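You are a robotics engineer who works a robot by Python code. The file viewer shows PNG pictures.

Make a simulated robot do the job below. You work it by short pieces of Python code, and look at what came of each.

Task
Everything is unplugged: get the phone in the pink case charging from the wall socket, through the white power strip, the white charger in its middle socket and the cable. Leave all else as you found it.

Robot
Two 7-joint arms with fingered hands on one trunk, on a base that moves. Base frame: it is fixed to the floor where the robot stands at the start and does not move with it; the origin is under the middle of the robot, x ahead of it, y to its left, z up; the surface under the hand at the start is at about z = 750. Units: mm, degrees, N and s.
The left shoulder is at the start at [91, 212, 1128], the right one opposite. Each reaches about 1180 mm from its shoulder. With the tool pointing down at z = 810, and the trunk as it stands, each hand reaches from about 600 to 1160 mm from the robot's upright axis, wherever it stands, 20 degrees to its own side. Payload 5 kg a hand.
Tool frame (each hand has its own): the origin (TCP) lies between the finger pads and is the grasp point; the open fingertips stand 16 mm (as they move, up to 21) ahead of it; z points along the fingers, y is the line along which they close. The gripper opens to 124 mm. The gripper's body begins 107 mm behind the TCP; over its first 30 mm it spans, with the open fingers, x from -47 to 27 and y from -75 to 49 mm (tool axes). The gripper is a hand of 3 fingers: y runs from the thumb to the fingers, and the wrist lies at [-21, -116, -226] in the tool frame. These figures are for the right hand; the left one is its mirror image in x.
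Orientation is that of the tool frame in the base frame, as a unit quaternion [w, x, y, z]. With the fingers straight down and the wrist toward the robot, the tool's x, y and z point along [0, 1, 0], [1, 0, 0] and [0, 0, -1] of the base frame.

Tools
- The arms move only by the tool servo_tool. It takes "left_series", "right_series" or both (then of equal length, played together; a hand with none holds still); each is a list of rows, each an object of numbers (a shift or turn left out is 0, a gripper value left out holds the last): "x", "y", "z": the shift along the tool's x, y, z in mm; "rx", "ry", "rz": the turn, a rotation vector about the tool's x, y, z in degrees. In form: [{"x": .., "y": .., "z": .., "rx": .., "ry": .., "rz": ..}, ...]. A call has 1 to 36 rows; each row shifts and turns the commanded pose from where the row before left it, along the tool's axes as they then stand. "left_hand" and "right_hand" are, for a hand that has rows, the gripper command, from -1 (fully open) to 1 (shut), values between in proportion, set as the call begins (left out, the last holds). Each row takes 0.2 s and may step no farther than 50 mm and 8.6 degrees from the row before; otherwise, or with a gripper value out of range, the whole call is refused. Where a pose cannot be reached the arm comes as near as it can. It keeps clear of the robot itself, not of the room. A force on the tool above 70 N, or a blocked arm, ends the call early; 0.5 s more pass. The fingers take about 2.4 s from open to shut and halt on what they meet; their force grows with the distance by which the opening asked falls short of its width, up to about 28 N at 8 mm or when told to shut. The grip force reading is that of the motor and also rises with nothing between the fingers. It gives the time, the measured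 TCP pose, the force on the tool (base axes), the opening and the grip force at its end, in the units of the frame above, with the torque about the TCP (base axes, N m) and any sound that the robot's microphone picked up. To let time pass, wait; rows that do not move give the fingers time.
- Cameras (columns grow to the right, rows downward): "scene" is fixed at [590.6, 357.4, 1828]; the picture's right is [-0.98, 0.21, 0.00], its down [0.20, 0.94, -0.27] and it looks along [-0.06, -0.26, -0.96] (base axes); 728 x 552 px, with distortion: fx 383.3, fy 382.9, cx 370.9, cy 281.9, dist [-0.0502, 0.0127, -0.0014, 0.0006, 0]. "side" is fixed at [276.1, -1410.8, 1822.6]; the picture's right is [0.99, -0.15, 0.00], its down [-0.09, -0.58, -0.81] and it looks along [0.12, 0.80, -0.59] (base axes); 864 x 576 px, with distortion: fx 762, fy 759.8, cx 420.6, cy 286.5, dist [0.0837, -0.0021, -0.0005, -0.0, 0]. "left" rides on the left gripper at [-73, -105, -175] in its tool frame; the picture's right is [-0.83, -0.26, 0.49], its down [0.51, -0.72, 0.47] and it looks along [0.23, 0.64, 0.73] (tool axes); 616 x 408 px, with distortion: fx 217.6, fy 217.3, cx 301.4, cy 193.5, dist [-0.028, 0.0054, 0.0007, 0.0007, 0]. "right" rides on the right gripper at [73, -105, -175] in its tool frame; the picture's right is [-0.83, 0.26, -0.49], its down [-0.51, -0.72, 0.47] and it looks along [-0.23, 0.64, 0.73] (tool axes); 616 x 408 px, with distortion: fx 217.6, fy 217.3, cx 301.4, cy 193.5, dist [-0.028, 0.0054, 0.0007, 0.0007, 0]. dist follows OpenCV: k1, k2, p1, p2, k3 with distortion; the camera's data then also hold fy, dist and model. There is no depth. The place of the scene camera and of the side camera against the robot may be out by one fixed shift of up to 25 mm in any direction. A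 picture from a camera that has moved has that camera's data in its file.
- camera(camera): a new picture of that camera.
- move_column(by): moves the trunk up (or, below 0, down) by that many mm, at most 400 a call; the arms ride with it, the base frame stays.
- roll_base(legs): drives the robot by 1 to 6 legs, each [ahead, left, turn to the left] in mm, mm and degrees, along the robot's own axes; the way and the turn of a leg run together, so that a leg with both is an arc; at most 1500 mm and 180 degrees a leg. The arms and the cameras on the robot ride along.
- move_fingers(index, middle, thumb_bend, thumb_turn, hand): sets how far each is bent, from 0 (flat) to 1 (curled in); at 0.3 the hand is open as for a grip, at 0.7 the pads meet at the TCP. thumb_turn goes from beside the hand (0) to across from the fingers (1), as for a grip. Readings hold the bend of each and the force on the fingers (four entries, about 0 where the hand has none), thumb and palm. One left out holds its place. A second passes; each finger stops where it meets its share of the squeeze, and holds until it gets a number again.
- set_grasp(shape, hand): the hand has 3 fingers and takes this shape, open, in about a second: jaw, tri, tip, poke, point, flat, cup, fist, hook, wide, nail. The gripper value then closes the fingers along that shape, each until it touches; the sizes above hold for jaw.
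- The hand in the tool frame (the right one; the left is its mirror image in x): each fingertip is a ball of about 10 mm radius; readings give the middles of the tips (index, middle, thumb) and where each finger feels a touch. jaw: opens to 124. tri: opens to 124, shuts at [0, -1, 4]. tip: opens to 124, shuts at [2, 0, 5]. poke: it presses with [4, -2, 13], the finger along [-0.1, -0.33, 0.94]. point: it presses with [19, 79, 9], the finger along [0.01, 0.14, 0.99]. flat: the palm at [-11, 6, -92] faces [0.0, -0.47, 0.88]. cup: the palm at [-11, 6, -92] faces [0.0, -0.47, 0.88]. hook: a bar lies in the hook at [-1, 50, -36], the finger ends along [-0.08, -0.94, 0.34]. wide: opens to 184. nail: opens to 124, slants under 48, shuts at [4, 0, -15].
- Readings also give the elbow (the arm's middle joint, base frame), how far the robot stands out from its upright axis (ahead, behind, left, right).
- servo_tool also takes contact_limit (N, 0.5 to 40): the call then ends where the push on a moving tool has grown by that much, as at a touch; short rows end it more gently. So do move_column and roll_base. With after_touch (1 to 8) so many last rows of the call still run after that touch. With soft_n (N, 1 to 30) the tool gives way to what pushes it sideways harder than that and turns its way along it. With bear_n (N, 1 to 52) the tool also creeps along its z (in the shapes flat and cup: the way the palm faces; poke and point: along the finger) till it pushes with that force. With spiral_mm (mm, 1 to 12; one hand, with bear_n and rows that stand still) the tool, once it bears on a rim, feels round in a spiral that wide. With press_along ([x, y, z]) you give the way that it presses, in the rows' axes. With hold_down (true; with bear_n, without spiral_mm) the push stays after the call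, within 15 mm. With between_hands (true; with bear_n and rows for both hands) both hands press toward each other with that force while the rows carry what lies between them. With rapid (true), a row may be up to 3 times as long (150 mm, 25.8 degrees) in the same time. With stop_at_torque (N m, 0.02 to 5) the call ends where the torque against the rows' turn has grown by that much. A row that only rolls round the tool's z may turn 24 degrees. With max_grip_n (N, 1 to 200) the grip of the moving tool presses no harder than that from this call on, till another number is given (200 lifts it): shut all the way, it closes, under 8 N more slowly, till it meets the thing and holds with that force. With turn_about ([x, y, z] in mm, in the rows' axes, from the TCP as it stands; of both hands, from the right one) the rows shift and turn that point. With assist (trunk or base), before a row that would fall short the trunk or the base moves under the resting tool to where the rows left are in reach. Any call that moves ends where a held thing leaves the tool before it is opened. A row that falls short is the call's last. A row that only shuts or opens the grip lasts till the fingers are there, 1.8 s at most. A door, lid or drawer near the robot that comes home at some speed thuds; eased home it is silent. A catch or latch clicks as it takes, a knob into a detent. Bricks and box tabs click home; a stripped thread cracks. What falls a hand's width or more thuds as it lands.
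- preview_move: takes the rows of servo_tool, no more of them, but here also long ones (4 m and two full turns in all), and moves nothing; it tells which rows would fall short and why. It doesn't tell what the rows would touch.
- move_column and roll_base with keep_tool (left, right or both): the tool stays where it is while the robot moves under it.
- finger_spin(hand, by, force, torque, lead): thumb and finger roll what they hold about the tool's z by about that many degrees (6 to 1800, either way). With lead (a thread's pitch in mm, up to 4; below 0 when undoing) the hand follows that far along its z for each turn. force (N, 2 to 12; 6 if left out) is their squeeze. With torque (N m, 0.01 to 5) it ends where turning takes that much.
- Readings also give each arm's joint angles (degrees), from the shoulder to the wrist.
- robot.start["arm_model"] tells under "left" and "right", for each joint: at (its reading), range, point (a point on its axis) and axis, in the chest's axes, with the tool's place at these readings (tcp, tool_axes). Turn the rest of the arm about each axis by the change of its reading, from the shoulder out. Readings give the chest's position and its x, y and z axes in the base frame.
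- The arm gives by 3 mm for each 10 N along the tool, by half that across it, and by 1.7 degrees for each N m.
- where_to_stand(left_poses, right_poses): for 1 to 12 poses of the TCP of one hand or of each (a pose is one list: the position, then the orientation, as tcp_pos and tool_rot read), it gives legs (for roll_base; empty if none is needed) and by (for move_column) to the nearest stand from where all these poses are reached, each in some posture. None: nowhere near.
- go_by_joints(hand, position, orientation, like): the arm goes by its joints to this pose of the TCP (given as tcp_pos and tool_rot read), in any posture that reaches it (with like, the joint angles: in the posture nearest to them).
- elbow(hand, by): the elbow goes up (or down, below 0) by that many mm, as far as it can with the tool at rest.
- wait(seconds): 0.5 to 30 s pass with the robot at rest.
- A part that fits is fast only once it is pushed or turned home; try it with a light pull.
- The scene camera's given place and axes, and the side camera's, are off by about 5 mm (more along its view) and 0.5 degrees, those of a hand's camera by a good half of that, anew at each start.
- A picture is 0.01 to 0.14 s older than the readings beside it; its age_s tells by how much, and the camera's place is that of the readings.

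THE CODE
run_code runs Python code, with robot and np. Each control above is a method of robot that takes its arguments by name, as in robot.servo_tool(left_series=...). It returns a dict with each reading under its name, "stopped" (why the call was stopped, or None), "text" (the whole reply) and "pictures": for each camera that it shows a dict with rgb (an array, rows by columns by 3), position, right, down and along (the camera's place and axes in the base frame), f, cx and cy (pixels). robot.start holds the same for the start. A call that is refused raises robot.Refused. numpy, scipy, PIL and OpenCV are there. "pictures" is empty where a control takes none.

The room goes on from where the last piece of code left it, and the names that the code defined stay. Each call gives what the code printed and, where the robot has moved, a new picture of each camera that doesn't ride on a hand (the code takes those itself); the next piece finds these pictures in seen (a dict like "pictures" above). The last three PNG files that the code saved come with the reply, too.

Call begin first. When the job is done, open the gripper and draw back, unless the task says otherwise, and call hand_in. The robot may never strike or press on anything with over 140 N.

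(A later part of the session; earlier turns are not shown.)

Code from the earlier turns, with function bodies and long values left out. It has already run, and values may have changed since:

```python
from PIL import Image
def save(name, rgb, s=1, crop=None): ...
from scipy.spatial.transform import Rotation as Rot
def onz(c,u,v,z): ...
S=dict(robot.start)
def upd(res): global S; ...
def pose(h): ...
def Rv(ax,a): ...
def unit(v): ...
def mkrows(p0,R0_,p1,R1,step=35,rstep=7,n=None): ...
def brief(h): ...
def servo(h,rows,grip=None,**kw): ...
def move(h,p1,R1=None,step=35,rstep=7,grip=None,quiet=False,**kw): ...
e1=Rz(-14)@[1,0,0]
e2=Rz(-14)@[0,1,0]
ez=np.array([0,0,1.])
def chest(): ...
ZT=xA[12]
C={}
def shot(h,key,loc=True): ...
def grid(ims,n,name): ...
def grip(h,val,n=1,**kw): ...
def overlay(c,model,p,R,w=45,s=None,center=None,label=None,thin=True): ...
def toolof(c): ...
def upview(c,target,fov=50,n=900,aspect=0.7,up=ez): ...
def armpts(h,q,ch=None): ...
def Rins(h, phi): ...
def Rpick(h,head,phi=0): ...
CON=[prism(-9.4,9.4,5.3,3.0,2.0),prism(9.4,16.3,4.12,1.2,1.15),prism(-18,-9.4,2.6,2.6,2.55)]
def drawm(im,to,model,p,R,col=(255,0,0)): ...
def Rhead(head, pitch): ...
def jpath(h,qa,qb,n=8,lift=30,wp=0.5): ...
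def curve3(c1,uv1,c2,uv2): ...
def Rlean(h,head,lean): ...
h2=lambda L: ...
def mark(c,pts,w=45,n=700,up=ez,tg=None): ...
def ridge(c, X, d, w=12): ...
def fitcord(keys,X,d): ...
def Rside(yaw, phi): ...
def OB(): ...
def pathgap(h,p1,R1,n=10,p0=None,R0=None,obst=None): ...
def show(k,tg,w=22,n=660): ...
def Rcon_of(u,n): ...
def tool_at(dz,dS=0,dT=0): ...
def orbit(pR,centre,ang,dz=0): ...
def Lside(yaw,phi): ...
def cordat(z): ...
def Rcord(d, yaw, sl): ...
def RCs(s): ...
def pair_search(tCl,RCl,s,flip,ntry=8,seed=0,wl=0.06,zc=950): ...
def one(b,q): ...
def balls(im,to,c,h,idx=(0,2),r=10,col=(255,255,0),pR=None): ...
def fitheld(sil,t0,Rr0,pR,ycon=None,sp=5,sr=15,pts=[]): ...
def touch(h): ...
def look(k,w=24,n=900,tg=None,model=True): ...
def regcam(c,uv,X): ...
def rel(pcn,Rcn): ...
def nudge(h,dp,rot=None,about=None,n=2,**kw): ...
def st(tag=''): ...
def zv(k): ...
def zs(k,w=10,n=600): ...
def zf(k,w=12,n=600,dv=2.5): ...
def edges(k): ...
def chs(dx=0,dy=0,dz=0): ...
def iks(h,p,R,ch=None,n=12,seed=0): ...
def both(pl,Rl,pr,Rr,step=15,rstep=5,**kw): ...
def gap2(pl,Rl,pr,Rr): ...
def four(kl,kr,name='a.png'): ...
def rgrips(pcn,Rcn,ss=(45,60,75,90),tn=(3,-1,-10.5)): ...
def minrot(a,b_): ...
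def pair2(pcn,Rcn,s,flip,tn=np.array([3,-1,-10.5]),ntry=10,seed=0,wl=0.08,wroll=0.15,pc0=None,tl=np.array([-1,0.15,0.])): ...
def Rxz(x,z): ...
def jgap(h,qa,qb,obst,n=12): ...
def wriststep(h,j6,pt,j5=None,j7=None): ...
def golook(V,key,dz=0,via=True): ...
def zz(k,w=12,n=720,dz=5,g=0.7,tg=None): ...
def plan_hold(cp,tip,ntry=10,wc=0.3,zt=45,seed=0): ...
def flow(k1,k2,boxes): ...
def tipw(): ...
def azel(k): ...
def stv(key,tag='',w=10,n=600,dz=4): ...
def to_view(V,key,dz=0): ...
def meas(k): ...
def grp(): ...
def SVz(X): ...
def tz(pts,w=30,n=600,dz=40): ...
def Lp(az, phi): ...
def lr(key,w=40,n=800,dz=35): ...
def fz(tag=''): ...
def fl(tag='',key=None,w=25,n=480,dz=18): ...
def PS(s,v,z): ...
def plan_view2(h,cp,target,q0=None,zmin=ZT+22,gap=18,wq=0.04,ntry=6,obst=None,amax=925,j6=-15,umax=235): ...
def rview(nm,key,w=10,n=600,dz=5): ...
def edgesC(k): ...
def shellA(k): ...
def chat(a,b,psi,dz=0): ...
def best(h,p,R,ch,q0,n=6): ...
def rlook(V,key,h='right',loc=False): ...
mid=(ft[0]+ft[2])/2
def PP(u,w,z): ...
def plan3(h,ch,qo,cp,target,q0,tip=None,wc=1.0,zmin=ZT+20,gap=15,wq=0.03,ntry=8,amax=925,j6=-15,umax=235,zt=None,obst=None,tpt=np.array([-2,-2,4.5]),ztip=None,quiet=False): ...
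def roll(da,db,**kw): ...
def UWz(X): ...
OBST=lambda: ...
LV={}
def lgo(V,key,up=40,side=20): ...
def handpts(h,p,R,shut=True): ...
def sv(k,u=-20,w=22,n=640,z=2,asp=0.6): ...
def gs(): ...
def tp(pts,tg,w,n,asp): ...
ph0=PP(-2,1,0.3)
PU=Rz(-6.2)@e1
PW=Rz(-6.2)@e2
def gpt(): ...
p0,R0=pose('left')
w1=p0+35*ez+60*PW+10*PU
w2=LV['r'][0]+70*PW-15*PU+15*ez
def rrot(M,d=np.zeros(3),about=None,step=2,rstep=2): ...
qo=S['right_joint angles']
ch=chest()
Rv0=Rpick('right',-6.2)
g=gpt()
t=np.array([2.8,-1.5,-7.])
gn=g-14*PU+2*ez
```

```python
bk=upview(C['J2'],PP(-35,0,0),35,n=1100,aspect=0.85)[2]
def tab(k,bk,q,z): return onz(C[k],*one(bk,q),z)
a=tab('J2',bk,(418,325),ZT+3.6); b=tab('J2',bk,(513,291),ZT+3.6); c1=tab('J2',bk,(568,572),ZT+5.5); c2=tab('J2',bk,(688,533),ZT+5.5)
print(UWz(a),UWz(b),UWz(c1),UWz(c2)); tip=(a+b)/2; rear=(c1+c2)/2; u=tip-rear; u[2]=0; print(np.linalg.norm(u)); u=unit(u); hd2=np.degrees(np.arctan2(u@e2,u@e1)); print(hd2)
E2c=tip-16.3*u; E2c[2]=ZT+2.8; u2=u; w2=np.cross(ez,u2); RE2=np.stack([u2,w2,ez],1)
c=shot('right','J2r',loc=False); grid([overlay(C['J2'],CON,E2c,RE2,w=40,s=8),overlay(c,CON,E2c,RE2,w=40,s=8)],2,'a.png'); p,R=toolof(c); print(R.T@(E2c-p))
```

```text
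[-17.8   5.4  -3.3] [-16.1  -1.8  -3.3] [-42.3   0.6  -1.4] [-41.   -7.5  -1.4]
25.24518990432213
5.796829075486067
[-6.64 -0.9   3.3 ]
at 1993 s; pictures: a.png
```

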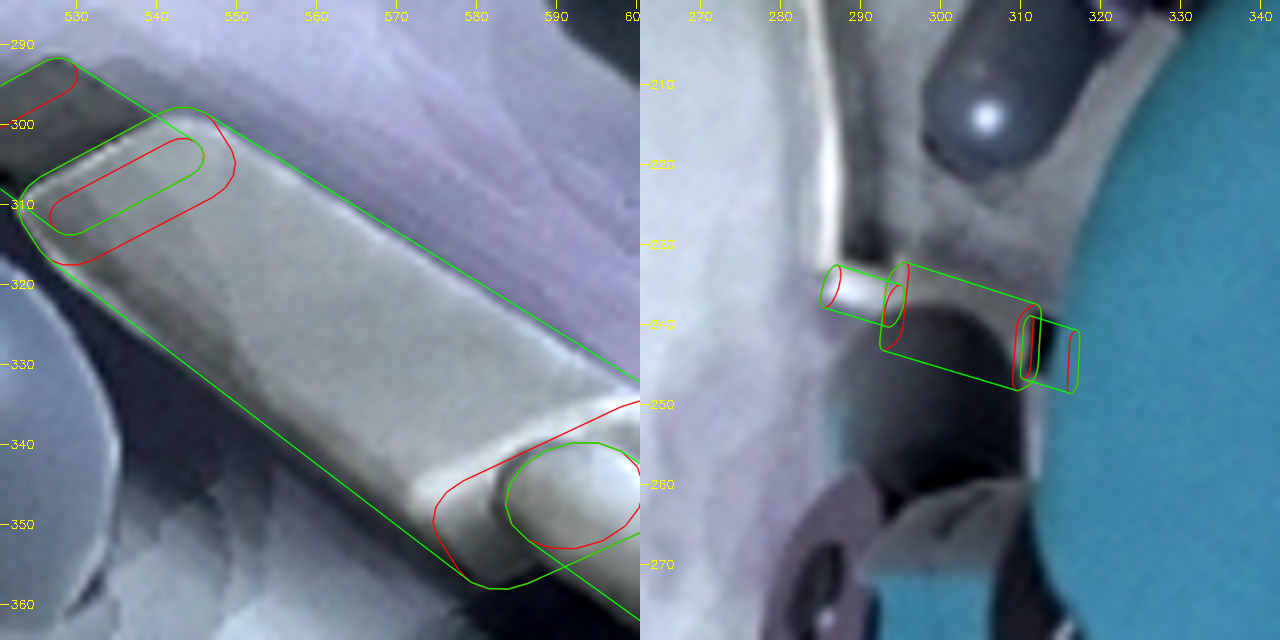

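```python
import inspect
print(E2c,u2,w2,hd2,mid,ph0,PU,PW)
print(UWz(E2c))
print(pose('right'))
print(pose('left'))
```

```text
[ 385.62 -781.4   752.17] [ 0.99 -0.14  0.  ] [ 0.14  0.99 -0.  ] 5.796829075486067 [  3.85   0.15 -15.65] [ 417.04 -791.26  756.3 ] [ 0.94 -0.35  0.  ] [0.35 0.94 0.  ]
[-32.9  -1.6  -4.1]
(array([ 381. , -778.2,  756.4]), array([[-0.94,  0.34, -0.01],
       [ 0.34,  0.94, -0.  ],
       [ 0.  , -0.01, -1.  ]]))
(array([ 519.8, -699.7,  803.9]), array([[ 0.23,  0.71,  0.67],
       [ 0.97, -0.22, -0.1 ],
       [ 0.08,  0.67, -0.74]]))
at 1993 s; pictures: none, as the robot has not moved
```

```python
RP=Rpick('right',hd2); pk=E2c-6.5*u2-RP@np.array([mid[0],mid[1],0]); pk[2]=ZT-5.5
print(pk, pose('right')[0])
move('right',pk+13*ez,RP,step=4,rstep=3)
upd(robot.wait(seconds=0.5))
print(S['right_fingertips'],S['right_opening'] if 'right_opening' in S else [k for k in S if 'right' in k])
c=shot('right','p3a',loc=False); cl=shot('left','p3l',loc=False)
p,R=pose('right'); print('conn in tool',R.T@(E2c-p))
grid([overlay(c,CON,E2c,RE2,w=50),overlay(cl,CON,E2c,RE2,w=60)],2,'a.png')
```

```text
[ 382.97 -781.17  743.87] [ 381.  -778.2  756.4]
right t 1994.4 p [ 382.6 -782.4  756.3] y [0.15 0.99 0.  ] z [ 0.  0. -1.] F [0.4, -0.2, -0.5] w 20.9 g 0.1 J [70.5, 44.7, -76.7, 95.0, 86.6, -47.8, -43.5] el [86.8, -1208.3, 1092.1] stop None
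   err [-0.37 -1.23 -0.57] 0.43
[[6.0, 19.9, -14.0], [-11.5, -4.4, -56.4], [3.4, -21.1, -15.9]] ['right_tcp_pos', 'right_tool_rot', 'right_ft_force', 'right_moment', 'right_width', 'right_gripper_force', 'right_shape', 'right_bend', 'right_finger forces', 'right_fingertips', 'right_joint angles', 'right_elbow', "right joints allow a turn about the tool's z of", 'right_mean force', 'right_touch', 'stopped in row 5 (right hand)', 'the right tool went since the first touch', 'stopped in row 7 (right hand)', 'stopped in row 4 (right hand)', 'stopped in row 12 (right hand)', 'right hand out of reach, approached as far as the arm can', 'stopped in row 9 (right hand)', 'stopped in row 6 (right hand)', 'stopped in row 10 (right hand)']
conn in tool [-3.02  1.47  3.94]
at 1995 s; pictures: scene, side, a.png
```

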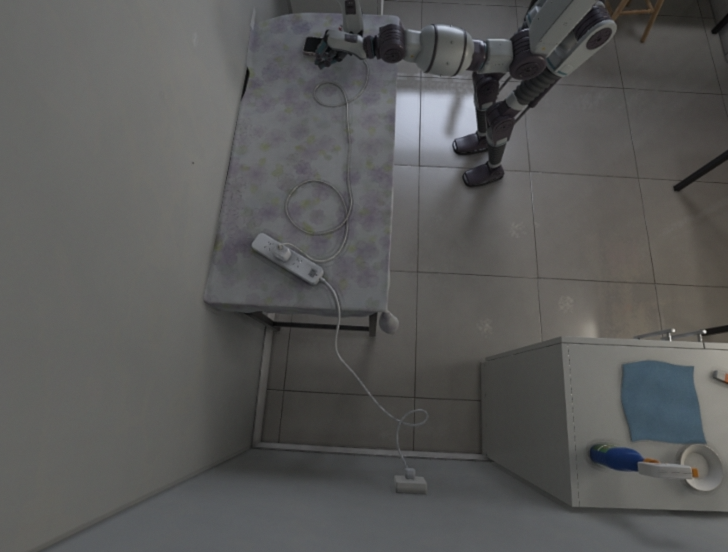

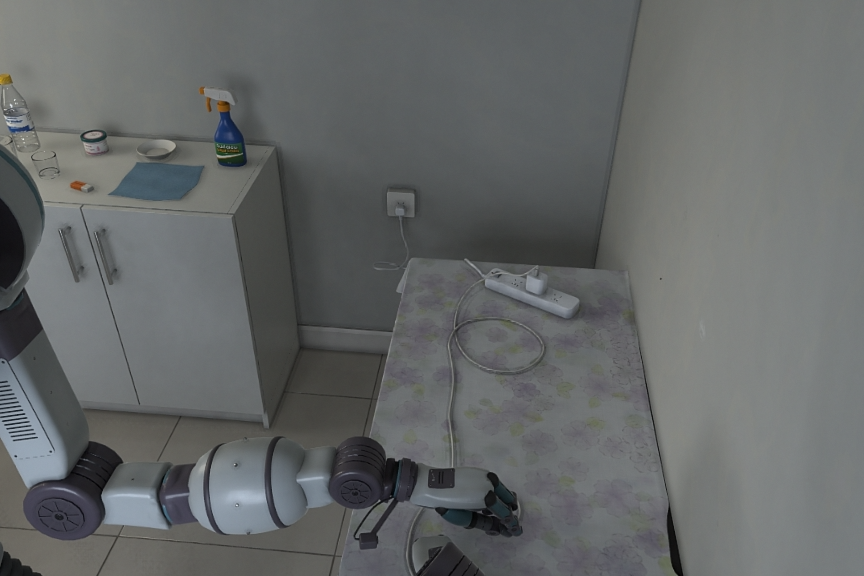

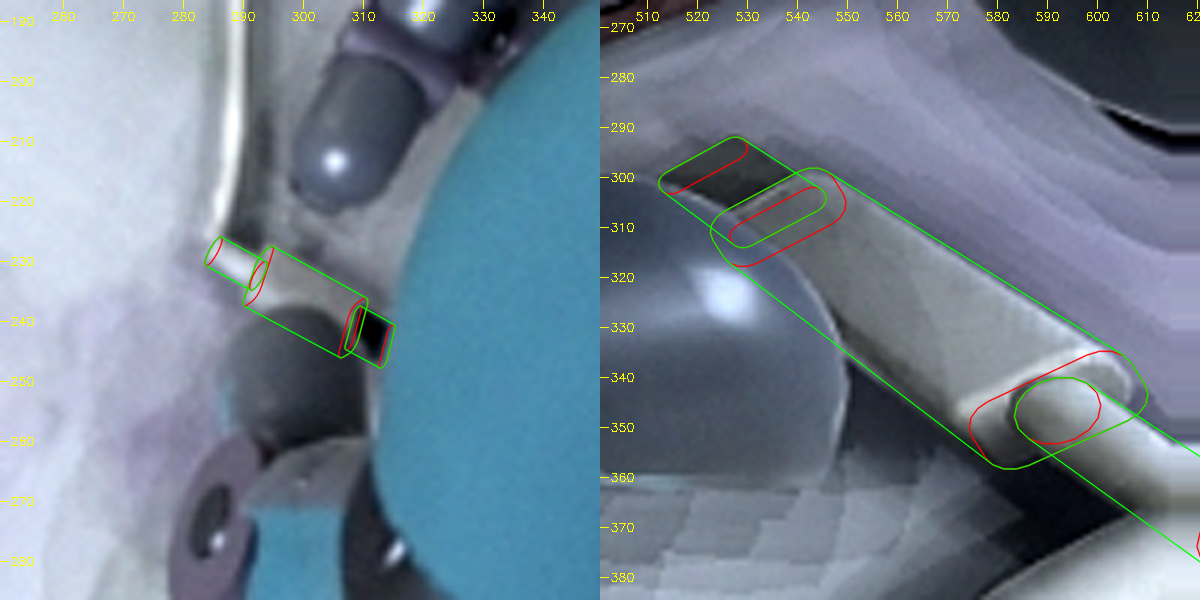

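```python
p,R=pose('right'); d=R.T@(E2c-p)
nudge('right',R@np.array([0.3,d[1]-0.2,0]),n=2)
p,R=pose('right'); print('conn in tool',R.T@(E2c-p))
servo('right',[{'z':2.5}]*7,contact_limit=3); brief('right')
servo('right',[{'x':0.0}]*4,bear_n=3); brief('right')
p,R=pose('right'); print('conn in tool',R.T@(E2c-p))
servo('right',[{'x':0.0}]*8,1.0,bear_n=3,max_grip_n=5); brief('right'); gs()
c=shot('right','p3b',loc=False); cl=shot('left','p3bl',loc=False)
p,R=pose('right'); print('conn in tool',R.T@(E2c-p))
grid([overlay(c,CON,E2c,RE2,w=50),overlay(cl,CON,E2c,RE2,w=60)],2,'a.png')
```

```text
conn in tool [-3.87 -0.11  6.04]
right t 1997.2 p [ 382.2 -779.9  746.8] y [0.15 0.99 0.  ] z [ 0.  0. -1.] F [1.1, -1.1, 1.3] w 20.4 g 0.0 J [69.8, 44.1, -76.6, 93.9, 86.4, -47.4, -44.1] el [87.2, -1203.3, 1084.5] stop stopped in row 7 (right hand): the force on the tool changed by as much as was asked; the commanded pose now lies on the row's line, as far along as the tool got
right t 1998.5 p [ 382.8 -781.8  745.6] y [0.15 0.99 0.  ] z [ 0.  0. -1.] F [1.7, 0.3, 3.0] w 22.2 g 0.0 J [69.7, 44.1, -76.6, 93.8, 86.5, -47.3, -44.2] el [87.2, -1203.3, 1084.5] stop None
conn in tool [-2.73  0.84 -6.56]
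right t 2001.1 p [ 382.5 -781.6  745.6] y [0.15 0.99 0.  ] z [ 0.  0. -1.] F [0.3, 1.7, 2.5] w 6.3 g 4.7 J [69.7, 44.1, -76.6, 93.9, 86.4, -47.3, -44.1] el [87.2, -1203.3, 1084.5] stop None
  grip 3.0 3.4 4.7 [6.5, 12.6, -14.4] [3.1, -12.7, -17.1] ['right_touch: [[1.0, 5.9, -7.3], -, [0.7, -4.1, -8.9]]']
conn in tool [-3.06  0.68 -6.56]
at 2001 s; pictures: scene, side, a.png
```

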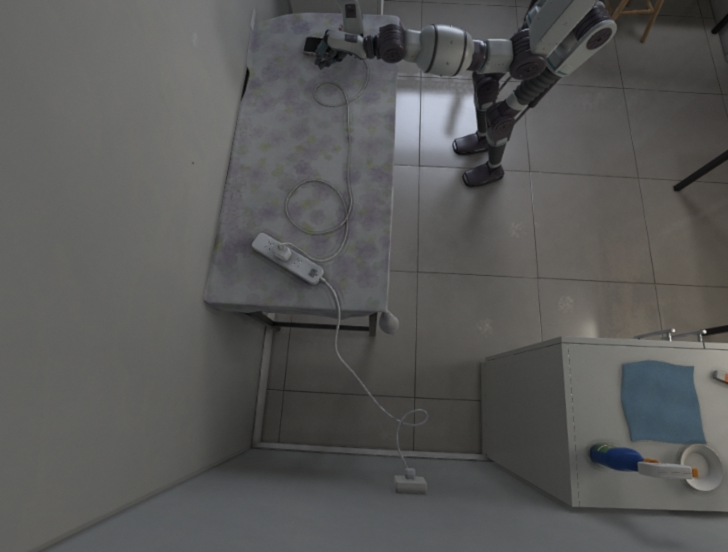

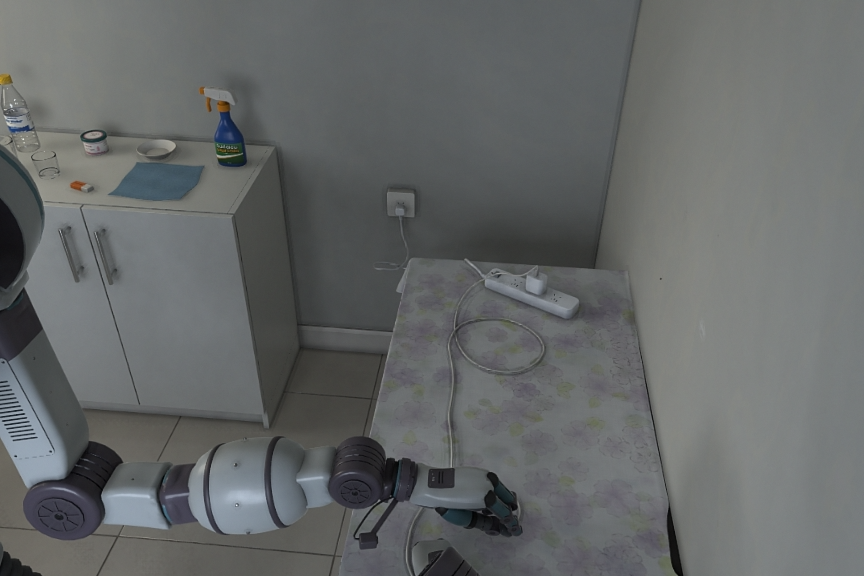

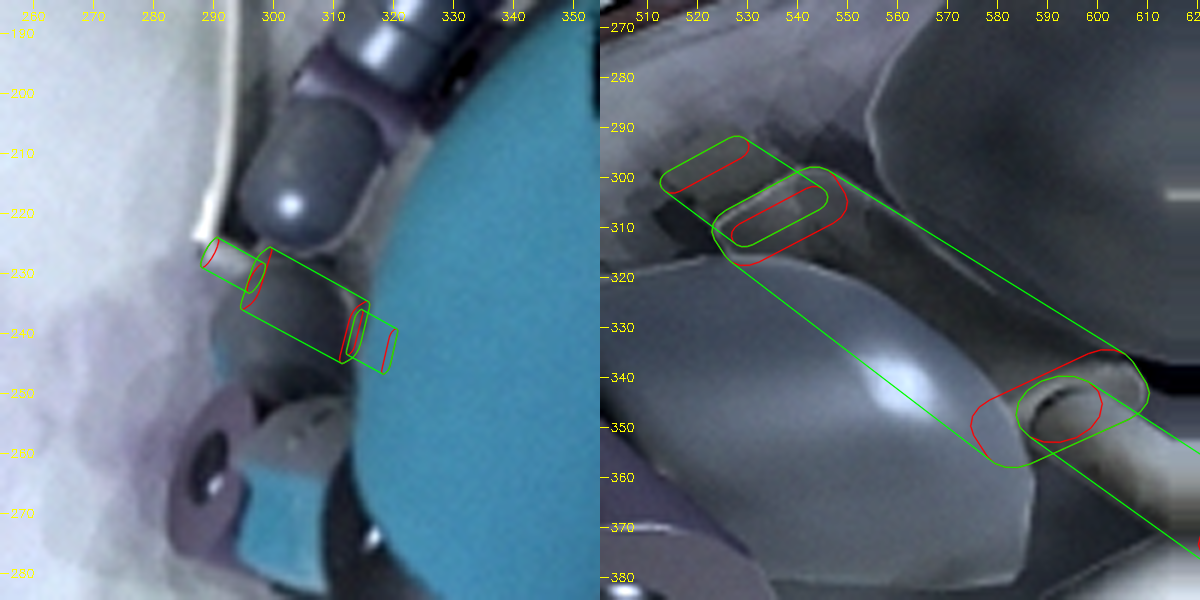

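```python
grip('right',0.76,4); brief('right'); gs()
p,R=pose('right')
M=Rv(R[:,0],-5.5)
nudge('right',1.0*ez,rot=M,about=p+R@np.array([3.5,0,-5.]),n=4); brief('right')
servo('right',[{'x':0.0}]*5,bear_n=3); brief('right'); gs()
p,R=pose('right'); print('conn in tool',R.T@(E2c-p))
tips=np.array(S['right_fingertips']); print((tips@R.T+p)[[0,2]]-[0,0,ZT])
servo('right',[{'x':0.0}]*8,1.0,bear_n=3,max_grip_n=5); brief('right'); gs()
c=shot('right','p3b',loc=False); cl=shot('left','p3bl',loc=False)
p,R=pose('right'); print('conn in tool',R.T@(E2c-p))
tips=np.array(S['right_fingertips']); print((tips@R.T+p)[[0,2]]-[0,0,ZT])
grid([overlay(c,CON,E2c,RE2,w=50),overlay(cl,CON,E2c,RE2,w=60)],2,'a.png')
```

```text
right t 2002.7 p [ 380.8 -781.   745. ] y [0.15 0.99 0.  ] z [ 0.  0. -1.] F [0.1, -1.7, 4.6] w 15.0 g 0.0 J [69.7, 44.2, -76.6, 93.9, 86.5, -47.4, -44.2] el [88.3, -1204.6, 1089.5] stop None
  grip 0.0 0.0 0.0 [4.9, 17.7, -13.9] [3.4, -17.8, -15.8] []
right t 2004.0 p [ 382.9 -781.5  745.6] y [0.15 0.98 0.09] z [ 0.02  0.09 -1.  ] F [-0.5, -0.3, 2.6] w 16.7 g 0.0 J [67.0, 45.1, -73.8, 93.2, 92.4, -44.7, -51.3] el [71.6, -1214.4, 1077.2] stop None
right t 2005.2 p [ 382.8 -781.6  745.6] y [0.14 0.99 0.09] z [ 0.02  0.09 -1.  ] F [0.0, -0.2, 3.0] w 15.7 g 0.1 J [67.0, 45.1, -73.8, 93.2, 92.3, -44.7, -51.2] el [71.1, -1212.6, 1078.3] stop None
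  grip 0.0 0.1 0.1 [5.1, 17.5, -13.6] [2.9, -18.3, -16.5] []
conn in tool [-2.78  1.21 -6.48]
[[ 380.03 -764.86   11.37]
 [ 377.04 -800.72   10.96]]
right t 2007.3 p [ 383.  -781.2  745.1] y [0.15 0.98 0.09] z [ 0.02  0.09 -1.  ] F [-0.7, -2.1, 2.3] w 3.1 g 4.8 J [66.9, 45.1, -73.8, 93.1, 92.4, -44.7, -51.3] el [69.4, -1210.3, 1074.7] stop None
  grip 4.7 5.7 4.8 [5.9, 10.2, -14.6] [3.3, -14.4, -17.1] ['right_touch: [[1.9, 3.1, -7.0], -, [1.0, -6.6, -9.6]]']
conn in tool [-2.64  0.85 -7.01]
[[ 378.4  -771.65   11.21]
 [ 377.36 -796.49   11.38]]
at 2007 s; pictures: scene, side, a.png
```

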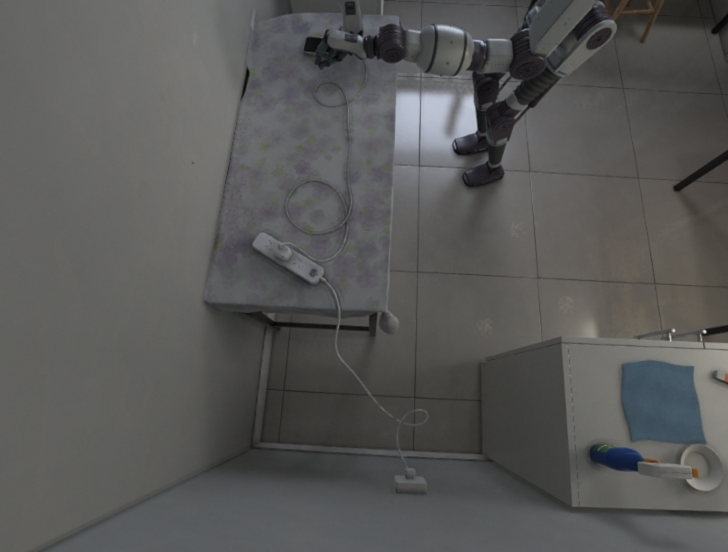

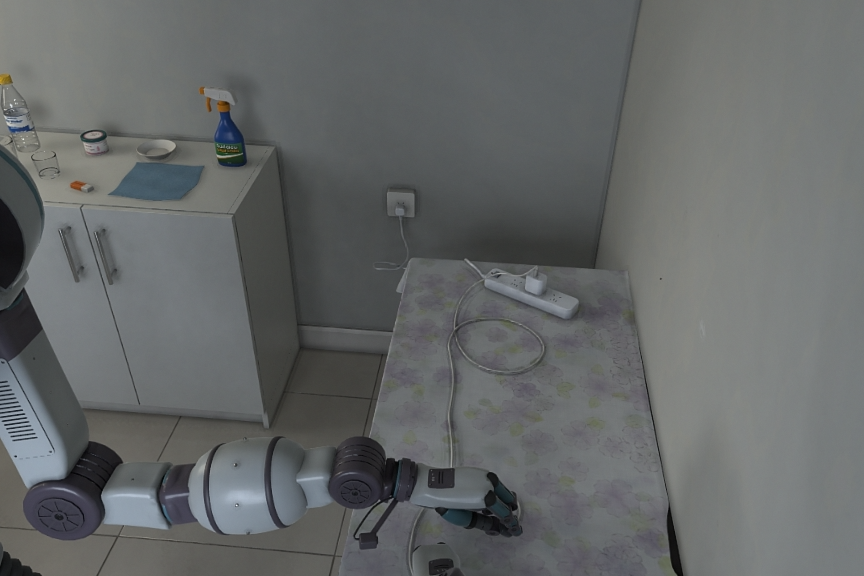

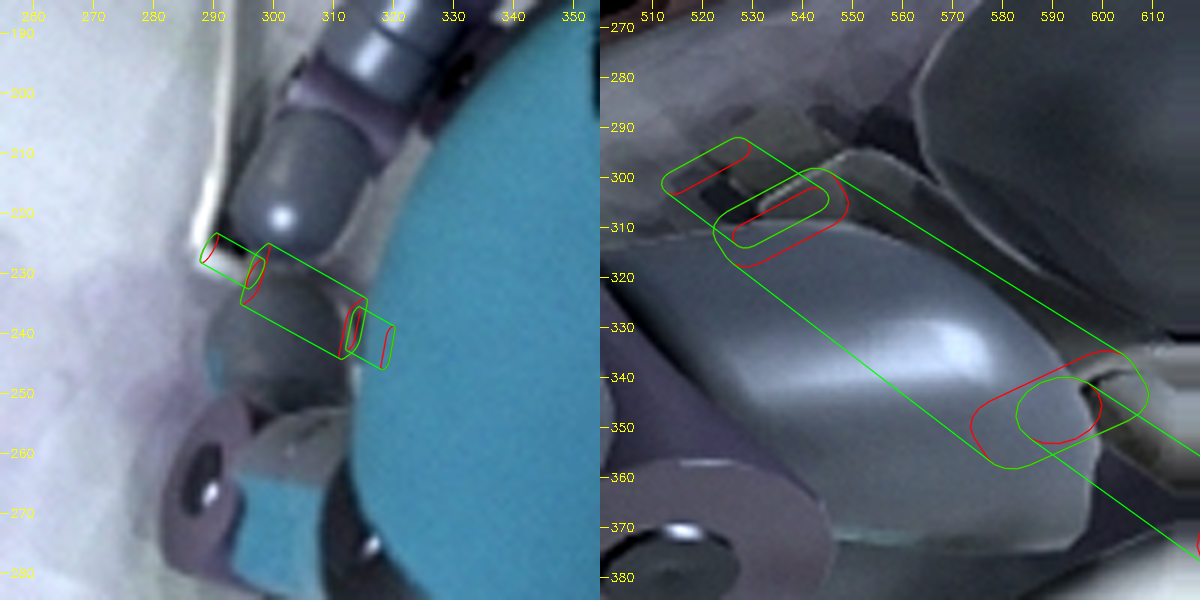

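```python
p,R=pose('right')
GP=np.array([1.5,-1.8,-7.5])
def gpt():
    p,R=pose('right'); return p+R@GP
nudge('right',8*ez,n=4); brief('right'); gs()
rrot(Rv(ez,-6.2-hd2)); brief('right'); gs()
print('grip pt',UWz(gpt()))
g=UWz(gpt()); rrot(np.eye(3),(-36-g[0])*PU-g[1]*PW+(2-g[2])*ez); print('grip pt',UWz(gpt()))
grip('right',1.0,5,max_grip_n=12); gs(); brief('right')
print({k:(UWz(v[0]),np.round(v[2])) for k,v in LV.items()})
print(UWz(pose('left')[0]))
cl=shot('left','p3cl',loc=False); print(UWz(cl['position']))
save('a.png',cl['rgb'],2)
```

```text
right t 2008.4 p [ 382.9 -781.4  753.3] y [0.15 0.98 0.09] z [ 0.02  0.09 -1.  ] F [0.6, 0.6, 0.3] w 2.7 g 4.9 J [67.2, 45.4, -73.6, 93.8, 92.2, -45.0, -50.7] el [72.6, -1211.9, 1080.4] stop None
  grip 4.5 5.3 4.9 [5.6, 11.5, -13.4] [2.9, -13.0, -16.7] ['right_touch: [[2.2, 3.1, -6.4], -, [1.5, -6.1, -8.2]]']
right t 2010.1 p [ 382.3 -780.5  753.8] y [0.35 0.93 0.1 ] z [ 0.04  0.09 -1.  ] F [0.6, 0.3, 0.6] w 2.7 g 5.1 J [65.8, 47.3, -74.0, 98.2, 80.0, -38.4, -31.5] el [60.8, -1225.3, 1083.6] stop None
  grip 4.5 5.4 5.1 [5.6, 11.5, -13.4] [2.9, -13.0, -16.7] ['right_touch: [[2.3, 2.3, -7.6], -, [2.0, -6.5, -9.0]]']
grip pt [-37.8  -4.4   4.8]
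grip pt [-34.8  -0.4   0.5]
  grip 12.3 15.2 12.3 [5.4, 9.8, -12.9] [2.9, -13.0, -16.7] ['right_touch: [[2.0, 2.9, -6.5], -, [2.0, -5.3, -10.0]]']
right t 2012.0 p [ 386.5 -777.8  749.7] y [0.35 0.93 0.09] z [ 0.04  0.09 -1.  ] F [-1.1, 0.7, -0.4] w 0.9 g 12.3 J [65.8, 46.7, -74.0, 97.4, 80.0, -38.4, -31.8] el [60.1, -1221.6, 1077.0] stop None
{'a': (array([135.5,  -8.4,  59.8]), array([  43.,   -1.,  -17.,   64.,  108.,  -52., -124.])), 'b': (array([146.4, -28.7,  55.2]), array([  50.,   -1.,  -20.,   55.,  108.,  -61., -130.])), 'c': (array([  95.5, -107.2,   47.1]), array([  61.,   -4.,  -32.,   41.,  104.,  -84., -143.])), 'd': (array([103.9, -79.3,  50.6]), array([  56.,   -3.,  -23.,   48.,  100.,  -75., -105.])), 'r100': (array([  50.1, -158.5,   86.1]), array([  38.,    9.,  -51.,   93.,   42.,  -26., -159.])), 'r2100': (array([108.5,  90.6,  47.2]), array([ 27., -11., -10.,  90.,  12., -23., -27.])), 'f100': (array([  78.1, -175.2,   44.3]), array([  82.,  -13.,  -86.,   16.,  141.,  -90., -158.])), 'r40': (array([ 96. , 109.8,  47. ]), array([ 25., -11., -12.,  91., -17., -17.,   3.])), 'r240': (array([108.6,  90.4,  47.1]), array([ 30.,  -1., -21.,  90.,  -5., -22.,   3.])), 'f40': (array([-130.9,   87.9,   53.3]), array([ 102.,   -4., -138.,   52.,  123., -109.,   88.])), 's': (array([130.4, -52.2,  55.8]), array([  54.,   -2.,  -22.,   47.,  110.,  -71., -132.])), 'r': (array([ 91.7, 107.8,  47. ]), array([ 31.,   5., -28.,  93., -28., -26.,  34.]))}
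[ 65.3 122.7  48.3]
[-115.8   19.1  102. ]
at 2012 s; pictures: scene, side, a.png
```

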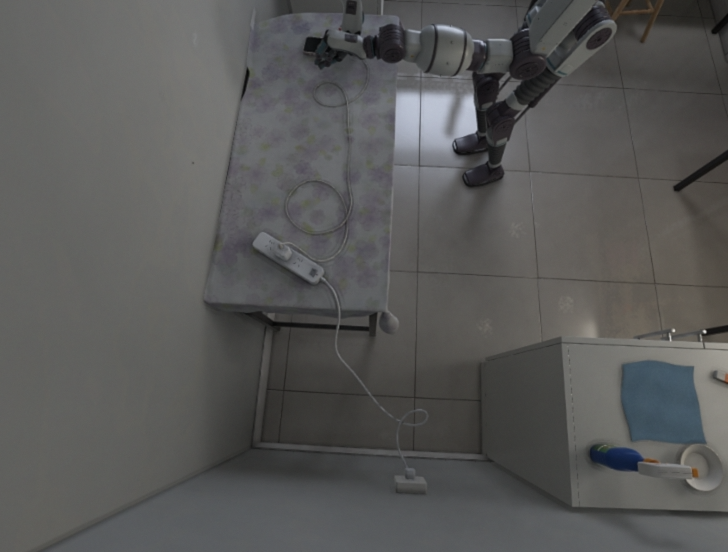

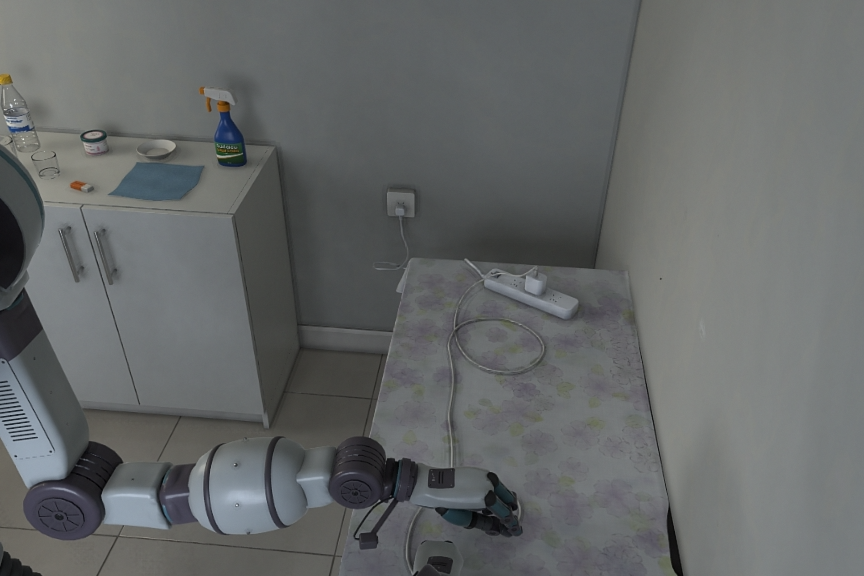

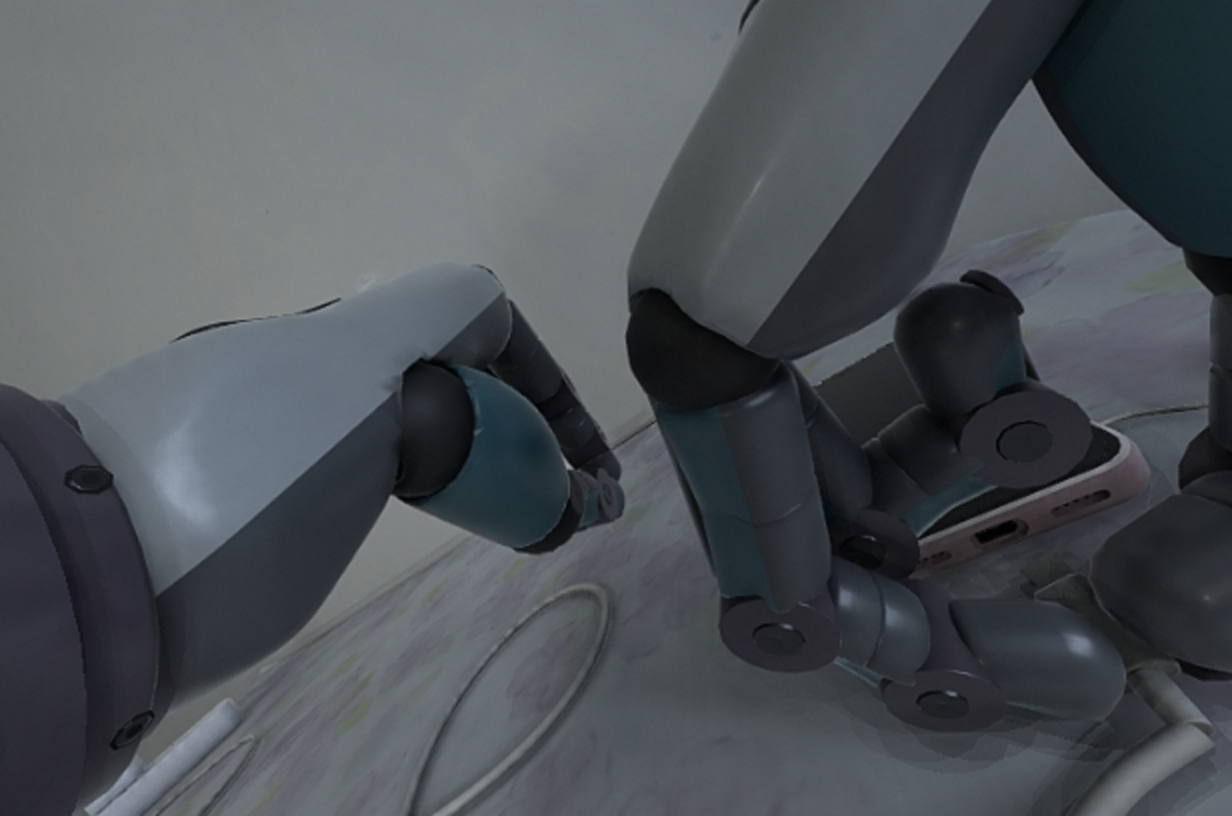

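```python
im=sv('p3cl',u=-18,w=30,n=1200,z=0,asp=0.9)
Image.fromarray(im).save('a.png')
print(CON[0][0].shape,[ (r.min(0),r.max(0)) for part in CON for r in part])
```

```text
(20, 3) [(array([-9.4, -5.3, -3. ]), array([-9.4,  5.3,  3. ])), (array([ 9.4, -5.3, -3. ]), array([9.4, 5.3, 3. ])), (array([ 9.4 , -4.12, -1.2 ]), array([9.4 , 4.12, 1.2 ])), (array([16.3 , -4.12, -1.2 ]), array([16.3 ,  4.12,  1.2 ])), (array([-18. ,  -2.6,  -2.6]), array([-18. ,   2.6,   2.6])), (array([-9.4, -2.6, -2.6]), array([-9.4,  2.6,  2.6]))]
at 2012 s; pictures: a.png
```

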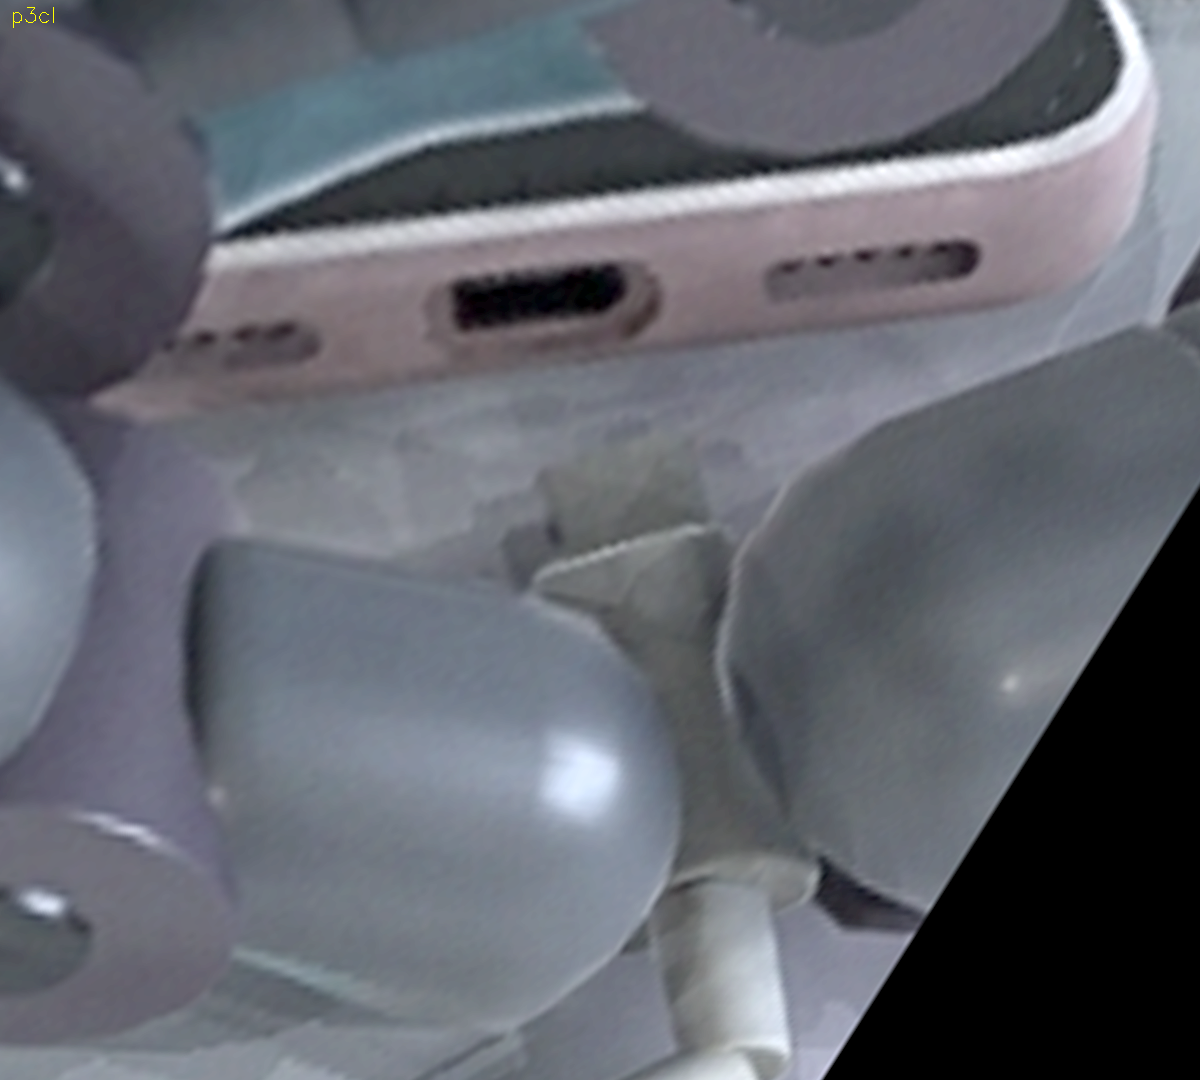

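```python
qo=S['right_joint angles']
V1=plan3('left',chest(),qo,PP(-14,100,17),PP(-18,0,0),LV['s'][2],ntry=1,gap=12,j6=-16)
V2=plan3('left',chest(),qo,PP(-95,0,100),PP(-15,0,0),[30,1,-24,91,-17,-24,13],ntry=1,gap=12,j6=-16)
V3=plan3('left',chest(),qo,PP(-130,0,25),PP(-15,0,0),[30,1,-24,91,-17,-24,13],ntry=1,gap=12,j6=-16)
V4=plan3('left',chest(),qo,PP(-130,0,25),PP(-15,0,0),[30,1,-24,91,-17,-24,13],ntry=6,gap=12,j6=-16)
```

```text
cost 0 cam [-14. 100.  17.] tcp [131. -54.  58.] z [ 0.6  -0.67 -0.43] y [-0.17 -0.64  0.75] q [  54.   -3.  -22.   48.  110.  -71. -132.] gap 21 uv [482. 113.]
   cost 0 cam [-95.   0. 100.] tcp [99. 85. 59.] z [ 0.68  0.15 -0.72] y [ 0.74 -0.14  0.66] q [ 31.   4. -27.  93. -16. -24.  13.] gap 13 uv [506. 334.]
   cost 208 cam [-132.   14.   38.] tcp [ 41. 142.  48.] z [ 0.64  0.53 -0.56] y [ 0.75 -0.25  0.62] q [ 28.  11. -36.  96. -58. -35.  38.] gap 11 uv [464. 116.]
   cost 2 cam [-130.    0.   25.] tcp [ 13. 158.  54.] z [ 0.54  0.69 -0.48] y [ 0.75 -0.14  0.64] q [ 29.  12. -42.  96. -71. -50.  47.] gap 12 uv [468.  82.]
at 2012 s; pictures: none, as the robot has not moved
```

```python
LV['r']=V2; LV['q']=V4; LV['s']=V1
print(pathgap('left',V4[0]+15*ez-10*PU,V4[1]))
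move('left',V4[0]+15*ez-10*PU,V4[1],step=25,rstep=6); move('left',V4[0],V4[1],step=10)
upd(robot.wait(seconds=0.5)); c=shot('left','q1',loc=False); print(UWz(c['position']),S['left_mean force'],S['right_mean force'])
im=sv('q1',u=-25,w=22,n=1200,z=0,asp=0.7)
Image.fromarray(im).save('a.png'); save('b.png',c['rgb'],2)
```

```text
path gap 23 zmin 778 amax 697 rot 38
23.284639553248525
left t 2014.0 p [ 473.6 -644.   825.1] y [ 0.65 -0.39  0.65] z [ 0.75  0.46 -0.48] F [0.3, -1.2, -0.1] w 0.0 g 10.2 J [12.9, -23.1, -5.0, 99.1, -91.2, -9.3, 30.8] el [-213.5, -660.8, 875.8] stop None
   err [-0.94 -0.44 -0.33] 0.41
left t 2015.0 p [ 484.7 -647.9  810.8] y [ 0.66 -0.39  0.65] z [ 0.74  0.47 -0.48] F [0.0, -0.4, 0.4] w 0.0 g 10.0 J [15.2, -18.1, -9.1, 95.7, -95.5, -15.5, 39.8] el [-200.0, -628.8, 862.4] stop None
   err [ 0.77 -0.89  0.37] 0.34
[-129.4   -2.    26.3] [0.4, -0.06, 0.21] [-0.2, -0.03, 0.08]
at 2016 s; pictures: scene, side, a.png, b.png
```

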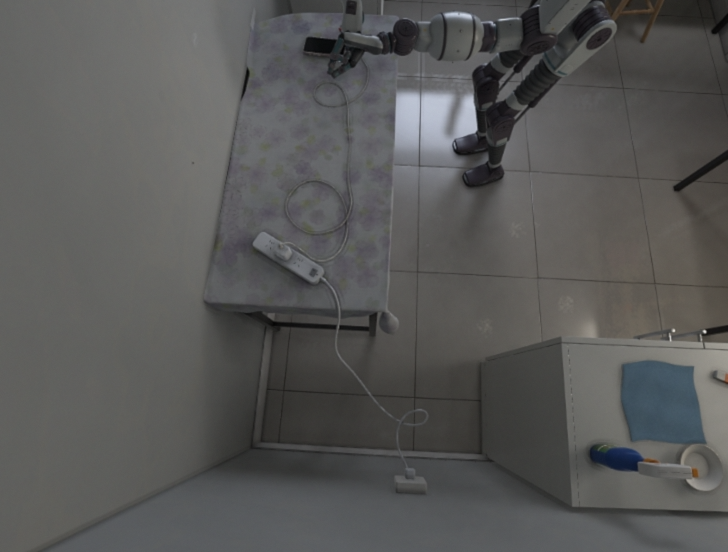

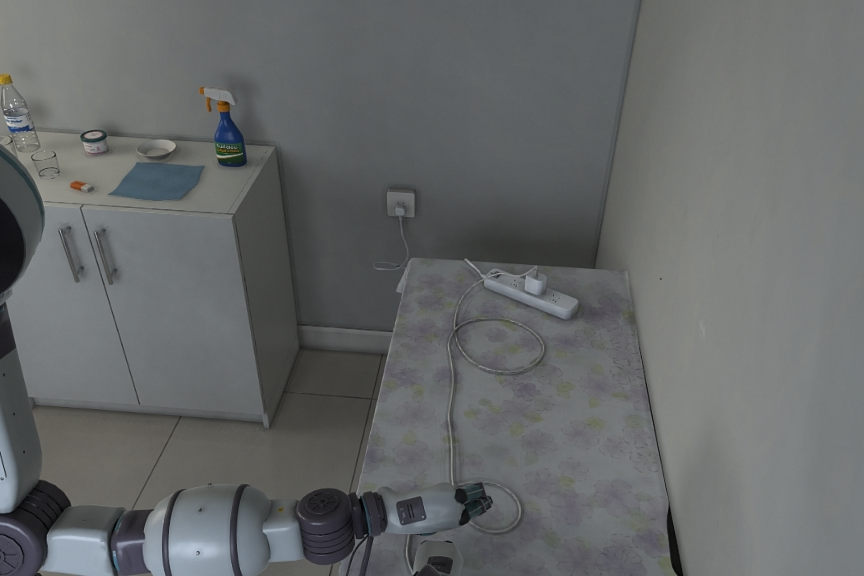

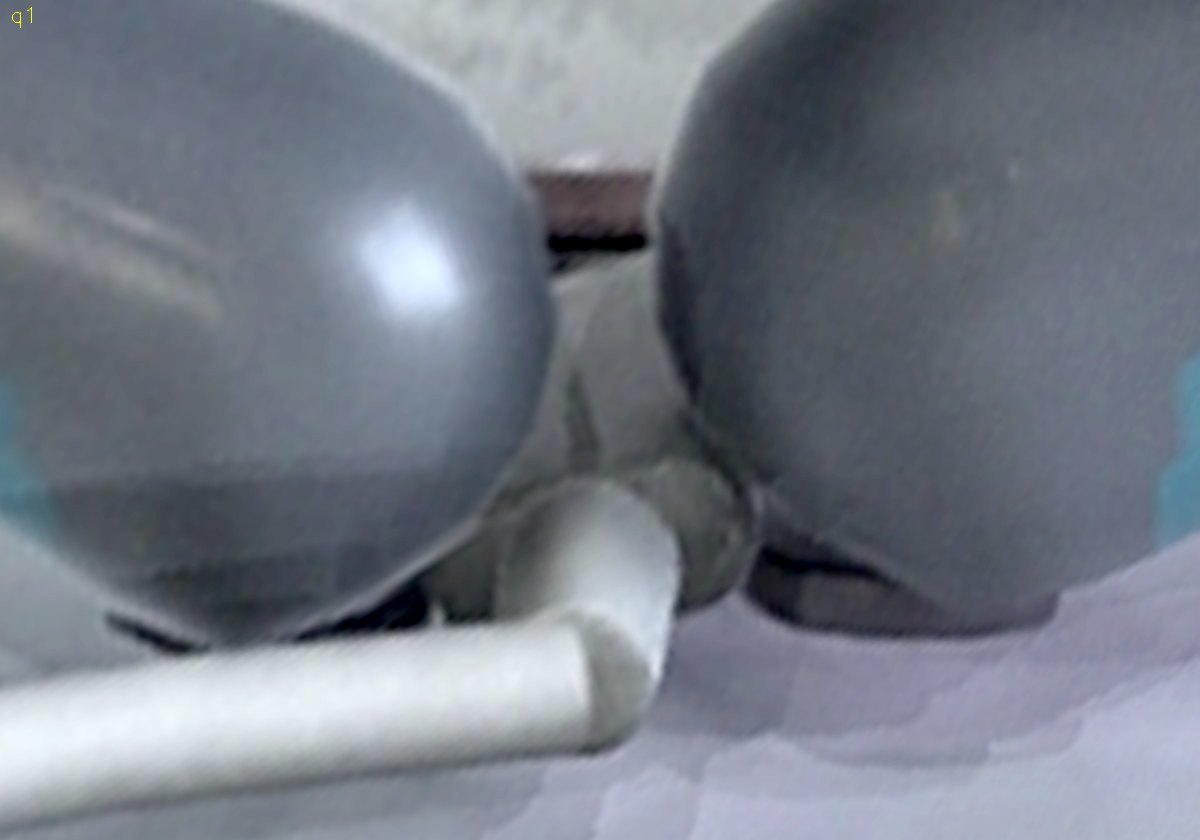

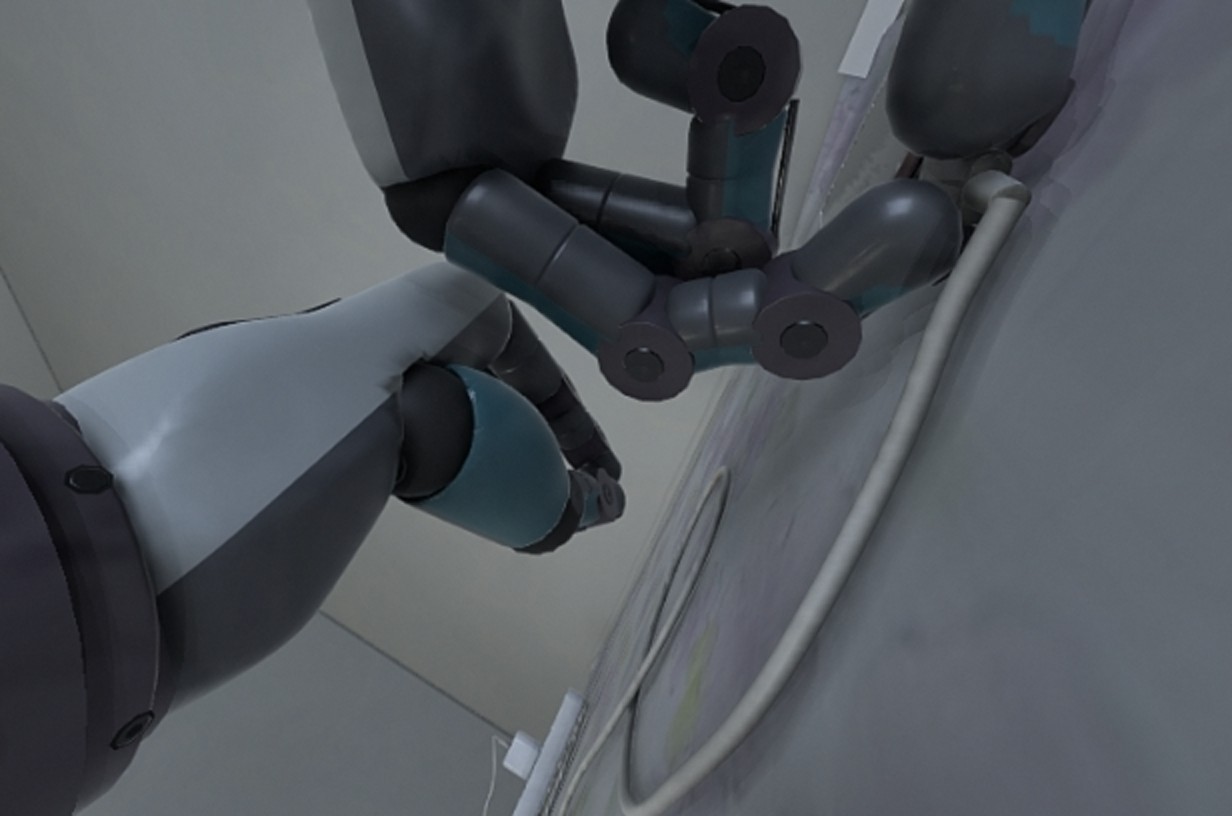

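```python
grip('right',1.0,3,max_grip_n=5)
p,R=pose('right')
servo('right',mkrows(np.zeros(3),R,-7*ez,R,1.0,2),contact_limit=2); brief('right')
servo('right',[{'x':0.0}]*4,bear_n=2); brief('right')
c=shot('left','q2',loc=False)
grip('right',0.73,4); brief('right'); gs()
c=shot('left','q3',loc=False)
p,R=pose('right'); R1=Rpick('right',-6.2); M=R1@R.T
nudge('right',1.5*ez,rot=M,about=p+R@np.array([3.5,0,-5.]),n=4); brief('right')
upd(robot.wait(seconds=0.5)); c=shot('left','q4',loc=False); cr=shot('right','q4r',loc=False)
grid([sv(k,u=-35,w=22,n=800,z=-2,asp=0.6) for k in ['q2','q3','q4']]+[sv('q4r',u=-28,w=35,n=800,z=-2,asp=0.6)],2,'a.png')
```

```text
right t 2018.4 p [ 386.6 -777.7  745.1] y [0.35 0.93 0.09] z [ 0.04  0.09 -1.  ] F [0.5, -1.3, 1.2] w 1.8 g 5.1 J [65.6, 46.5, -74.0, 97.1, 80.1, -38.3, -32.1] el [60.4, -1219.5, 1076.9] stop stopped in row 6 (right hand): the force on the tool changed by as much as was asked; the commanded pose now lies on the row's line, as far along as the tool got
right t 2019.3 p [ 386.6 -777.7  745. ] y [0.35 0.93 0.09] z [ 0.04  0.09 -1.  ] F [-0.1, 0.1, 2.4] w 1.8 g 5.0 J [65.6, 46.5, -74.0, 97.1, 80.1, -38.3, -32.1] el [60.4, -1219.5, 1076.9] stop None
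right t 2021.0 p [ 386.9 -777.6  745.3] y [0.35 0.93 0.09] z [ 0.04  0.09 -1.  ] F [0.9, 0.1, 2.7] w 18.0 g 0.0 J [65.7, 46.5, -74.0, 97.1, 80.0, -38.4, -32.0] el [60.4, -1219.5, 1076.9] stop None
  grip 0.0 0.2 0.0 [4.8, 19.2, -15.1] [2.9, -20.2, -15.6] []
right t 2022.3 p [ 385.5 -778.3  747.9] y [ 0.35  0.94 -0.  ] z [-0.  0. -1.] F [0.3, 1.0, 1.6] w 18.0 g 0.1 J [68.0, 45.0, -75.5, 97.0, 75.8, -43.7, -26.5] el [76.6, -1210.2, 1080.1] stop None
at 2023 s; pictures: scene, side, a.png
```

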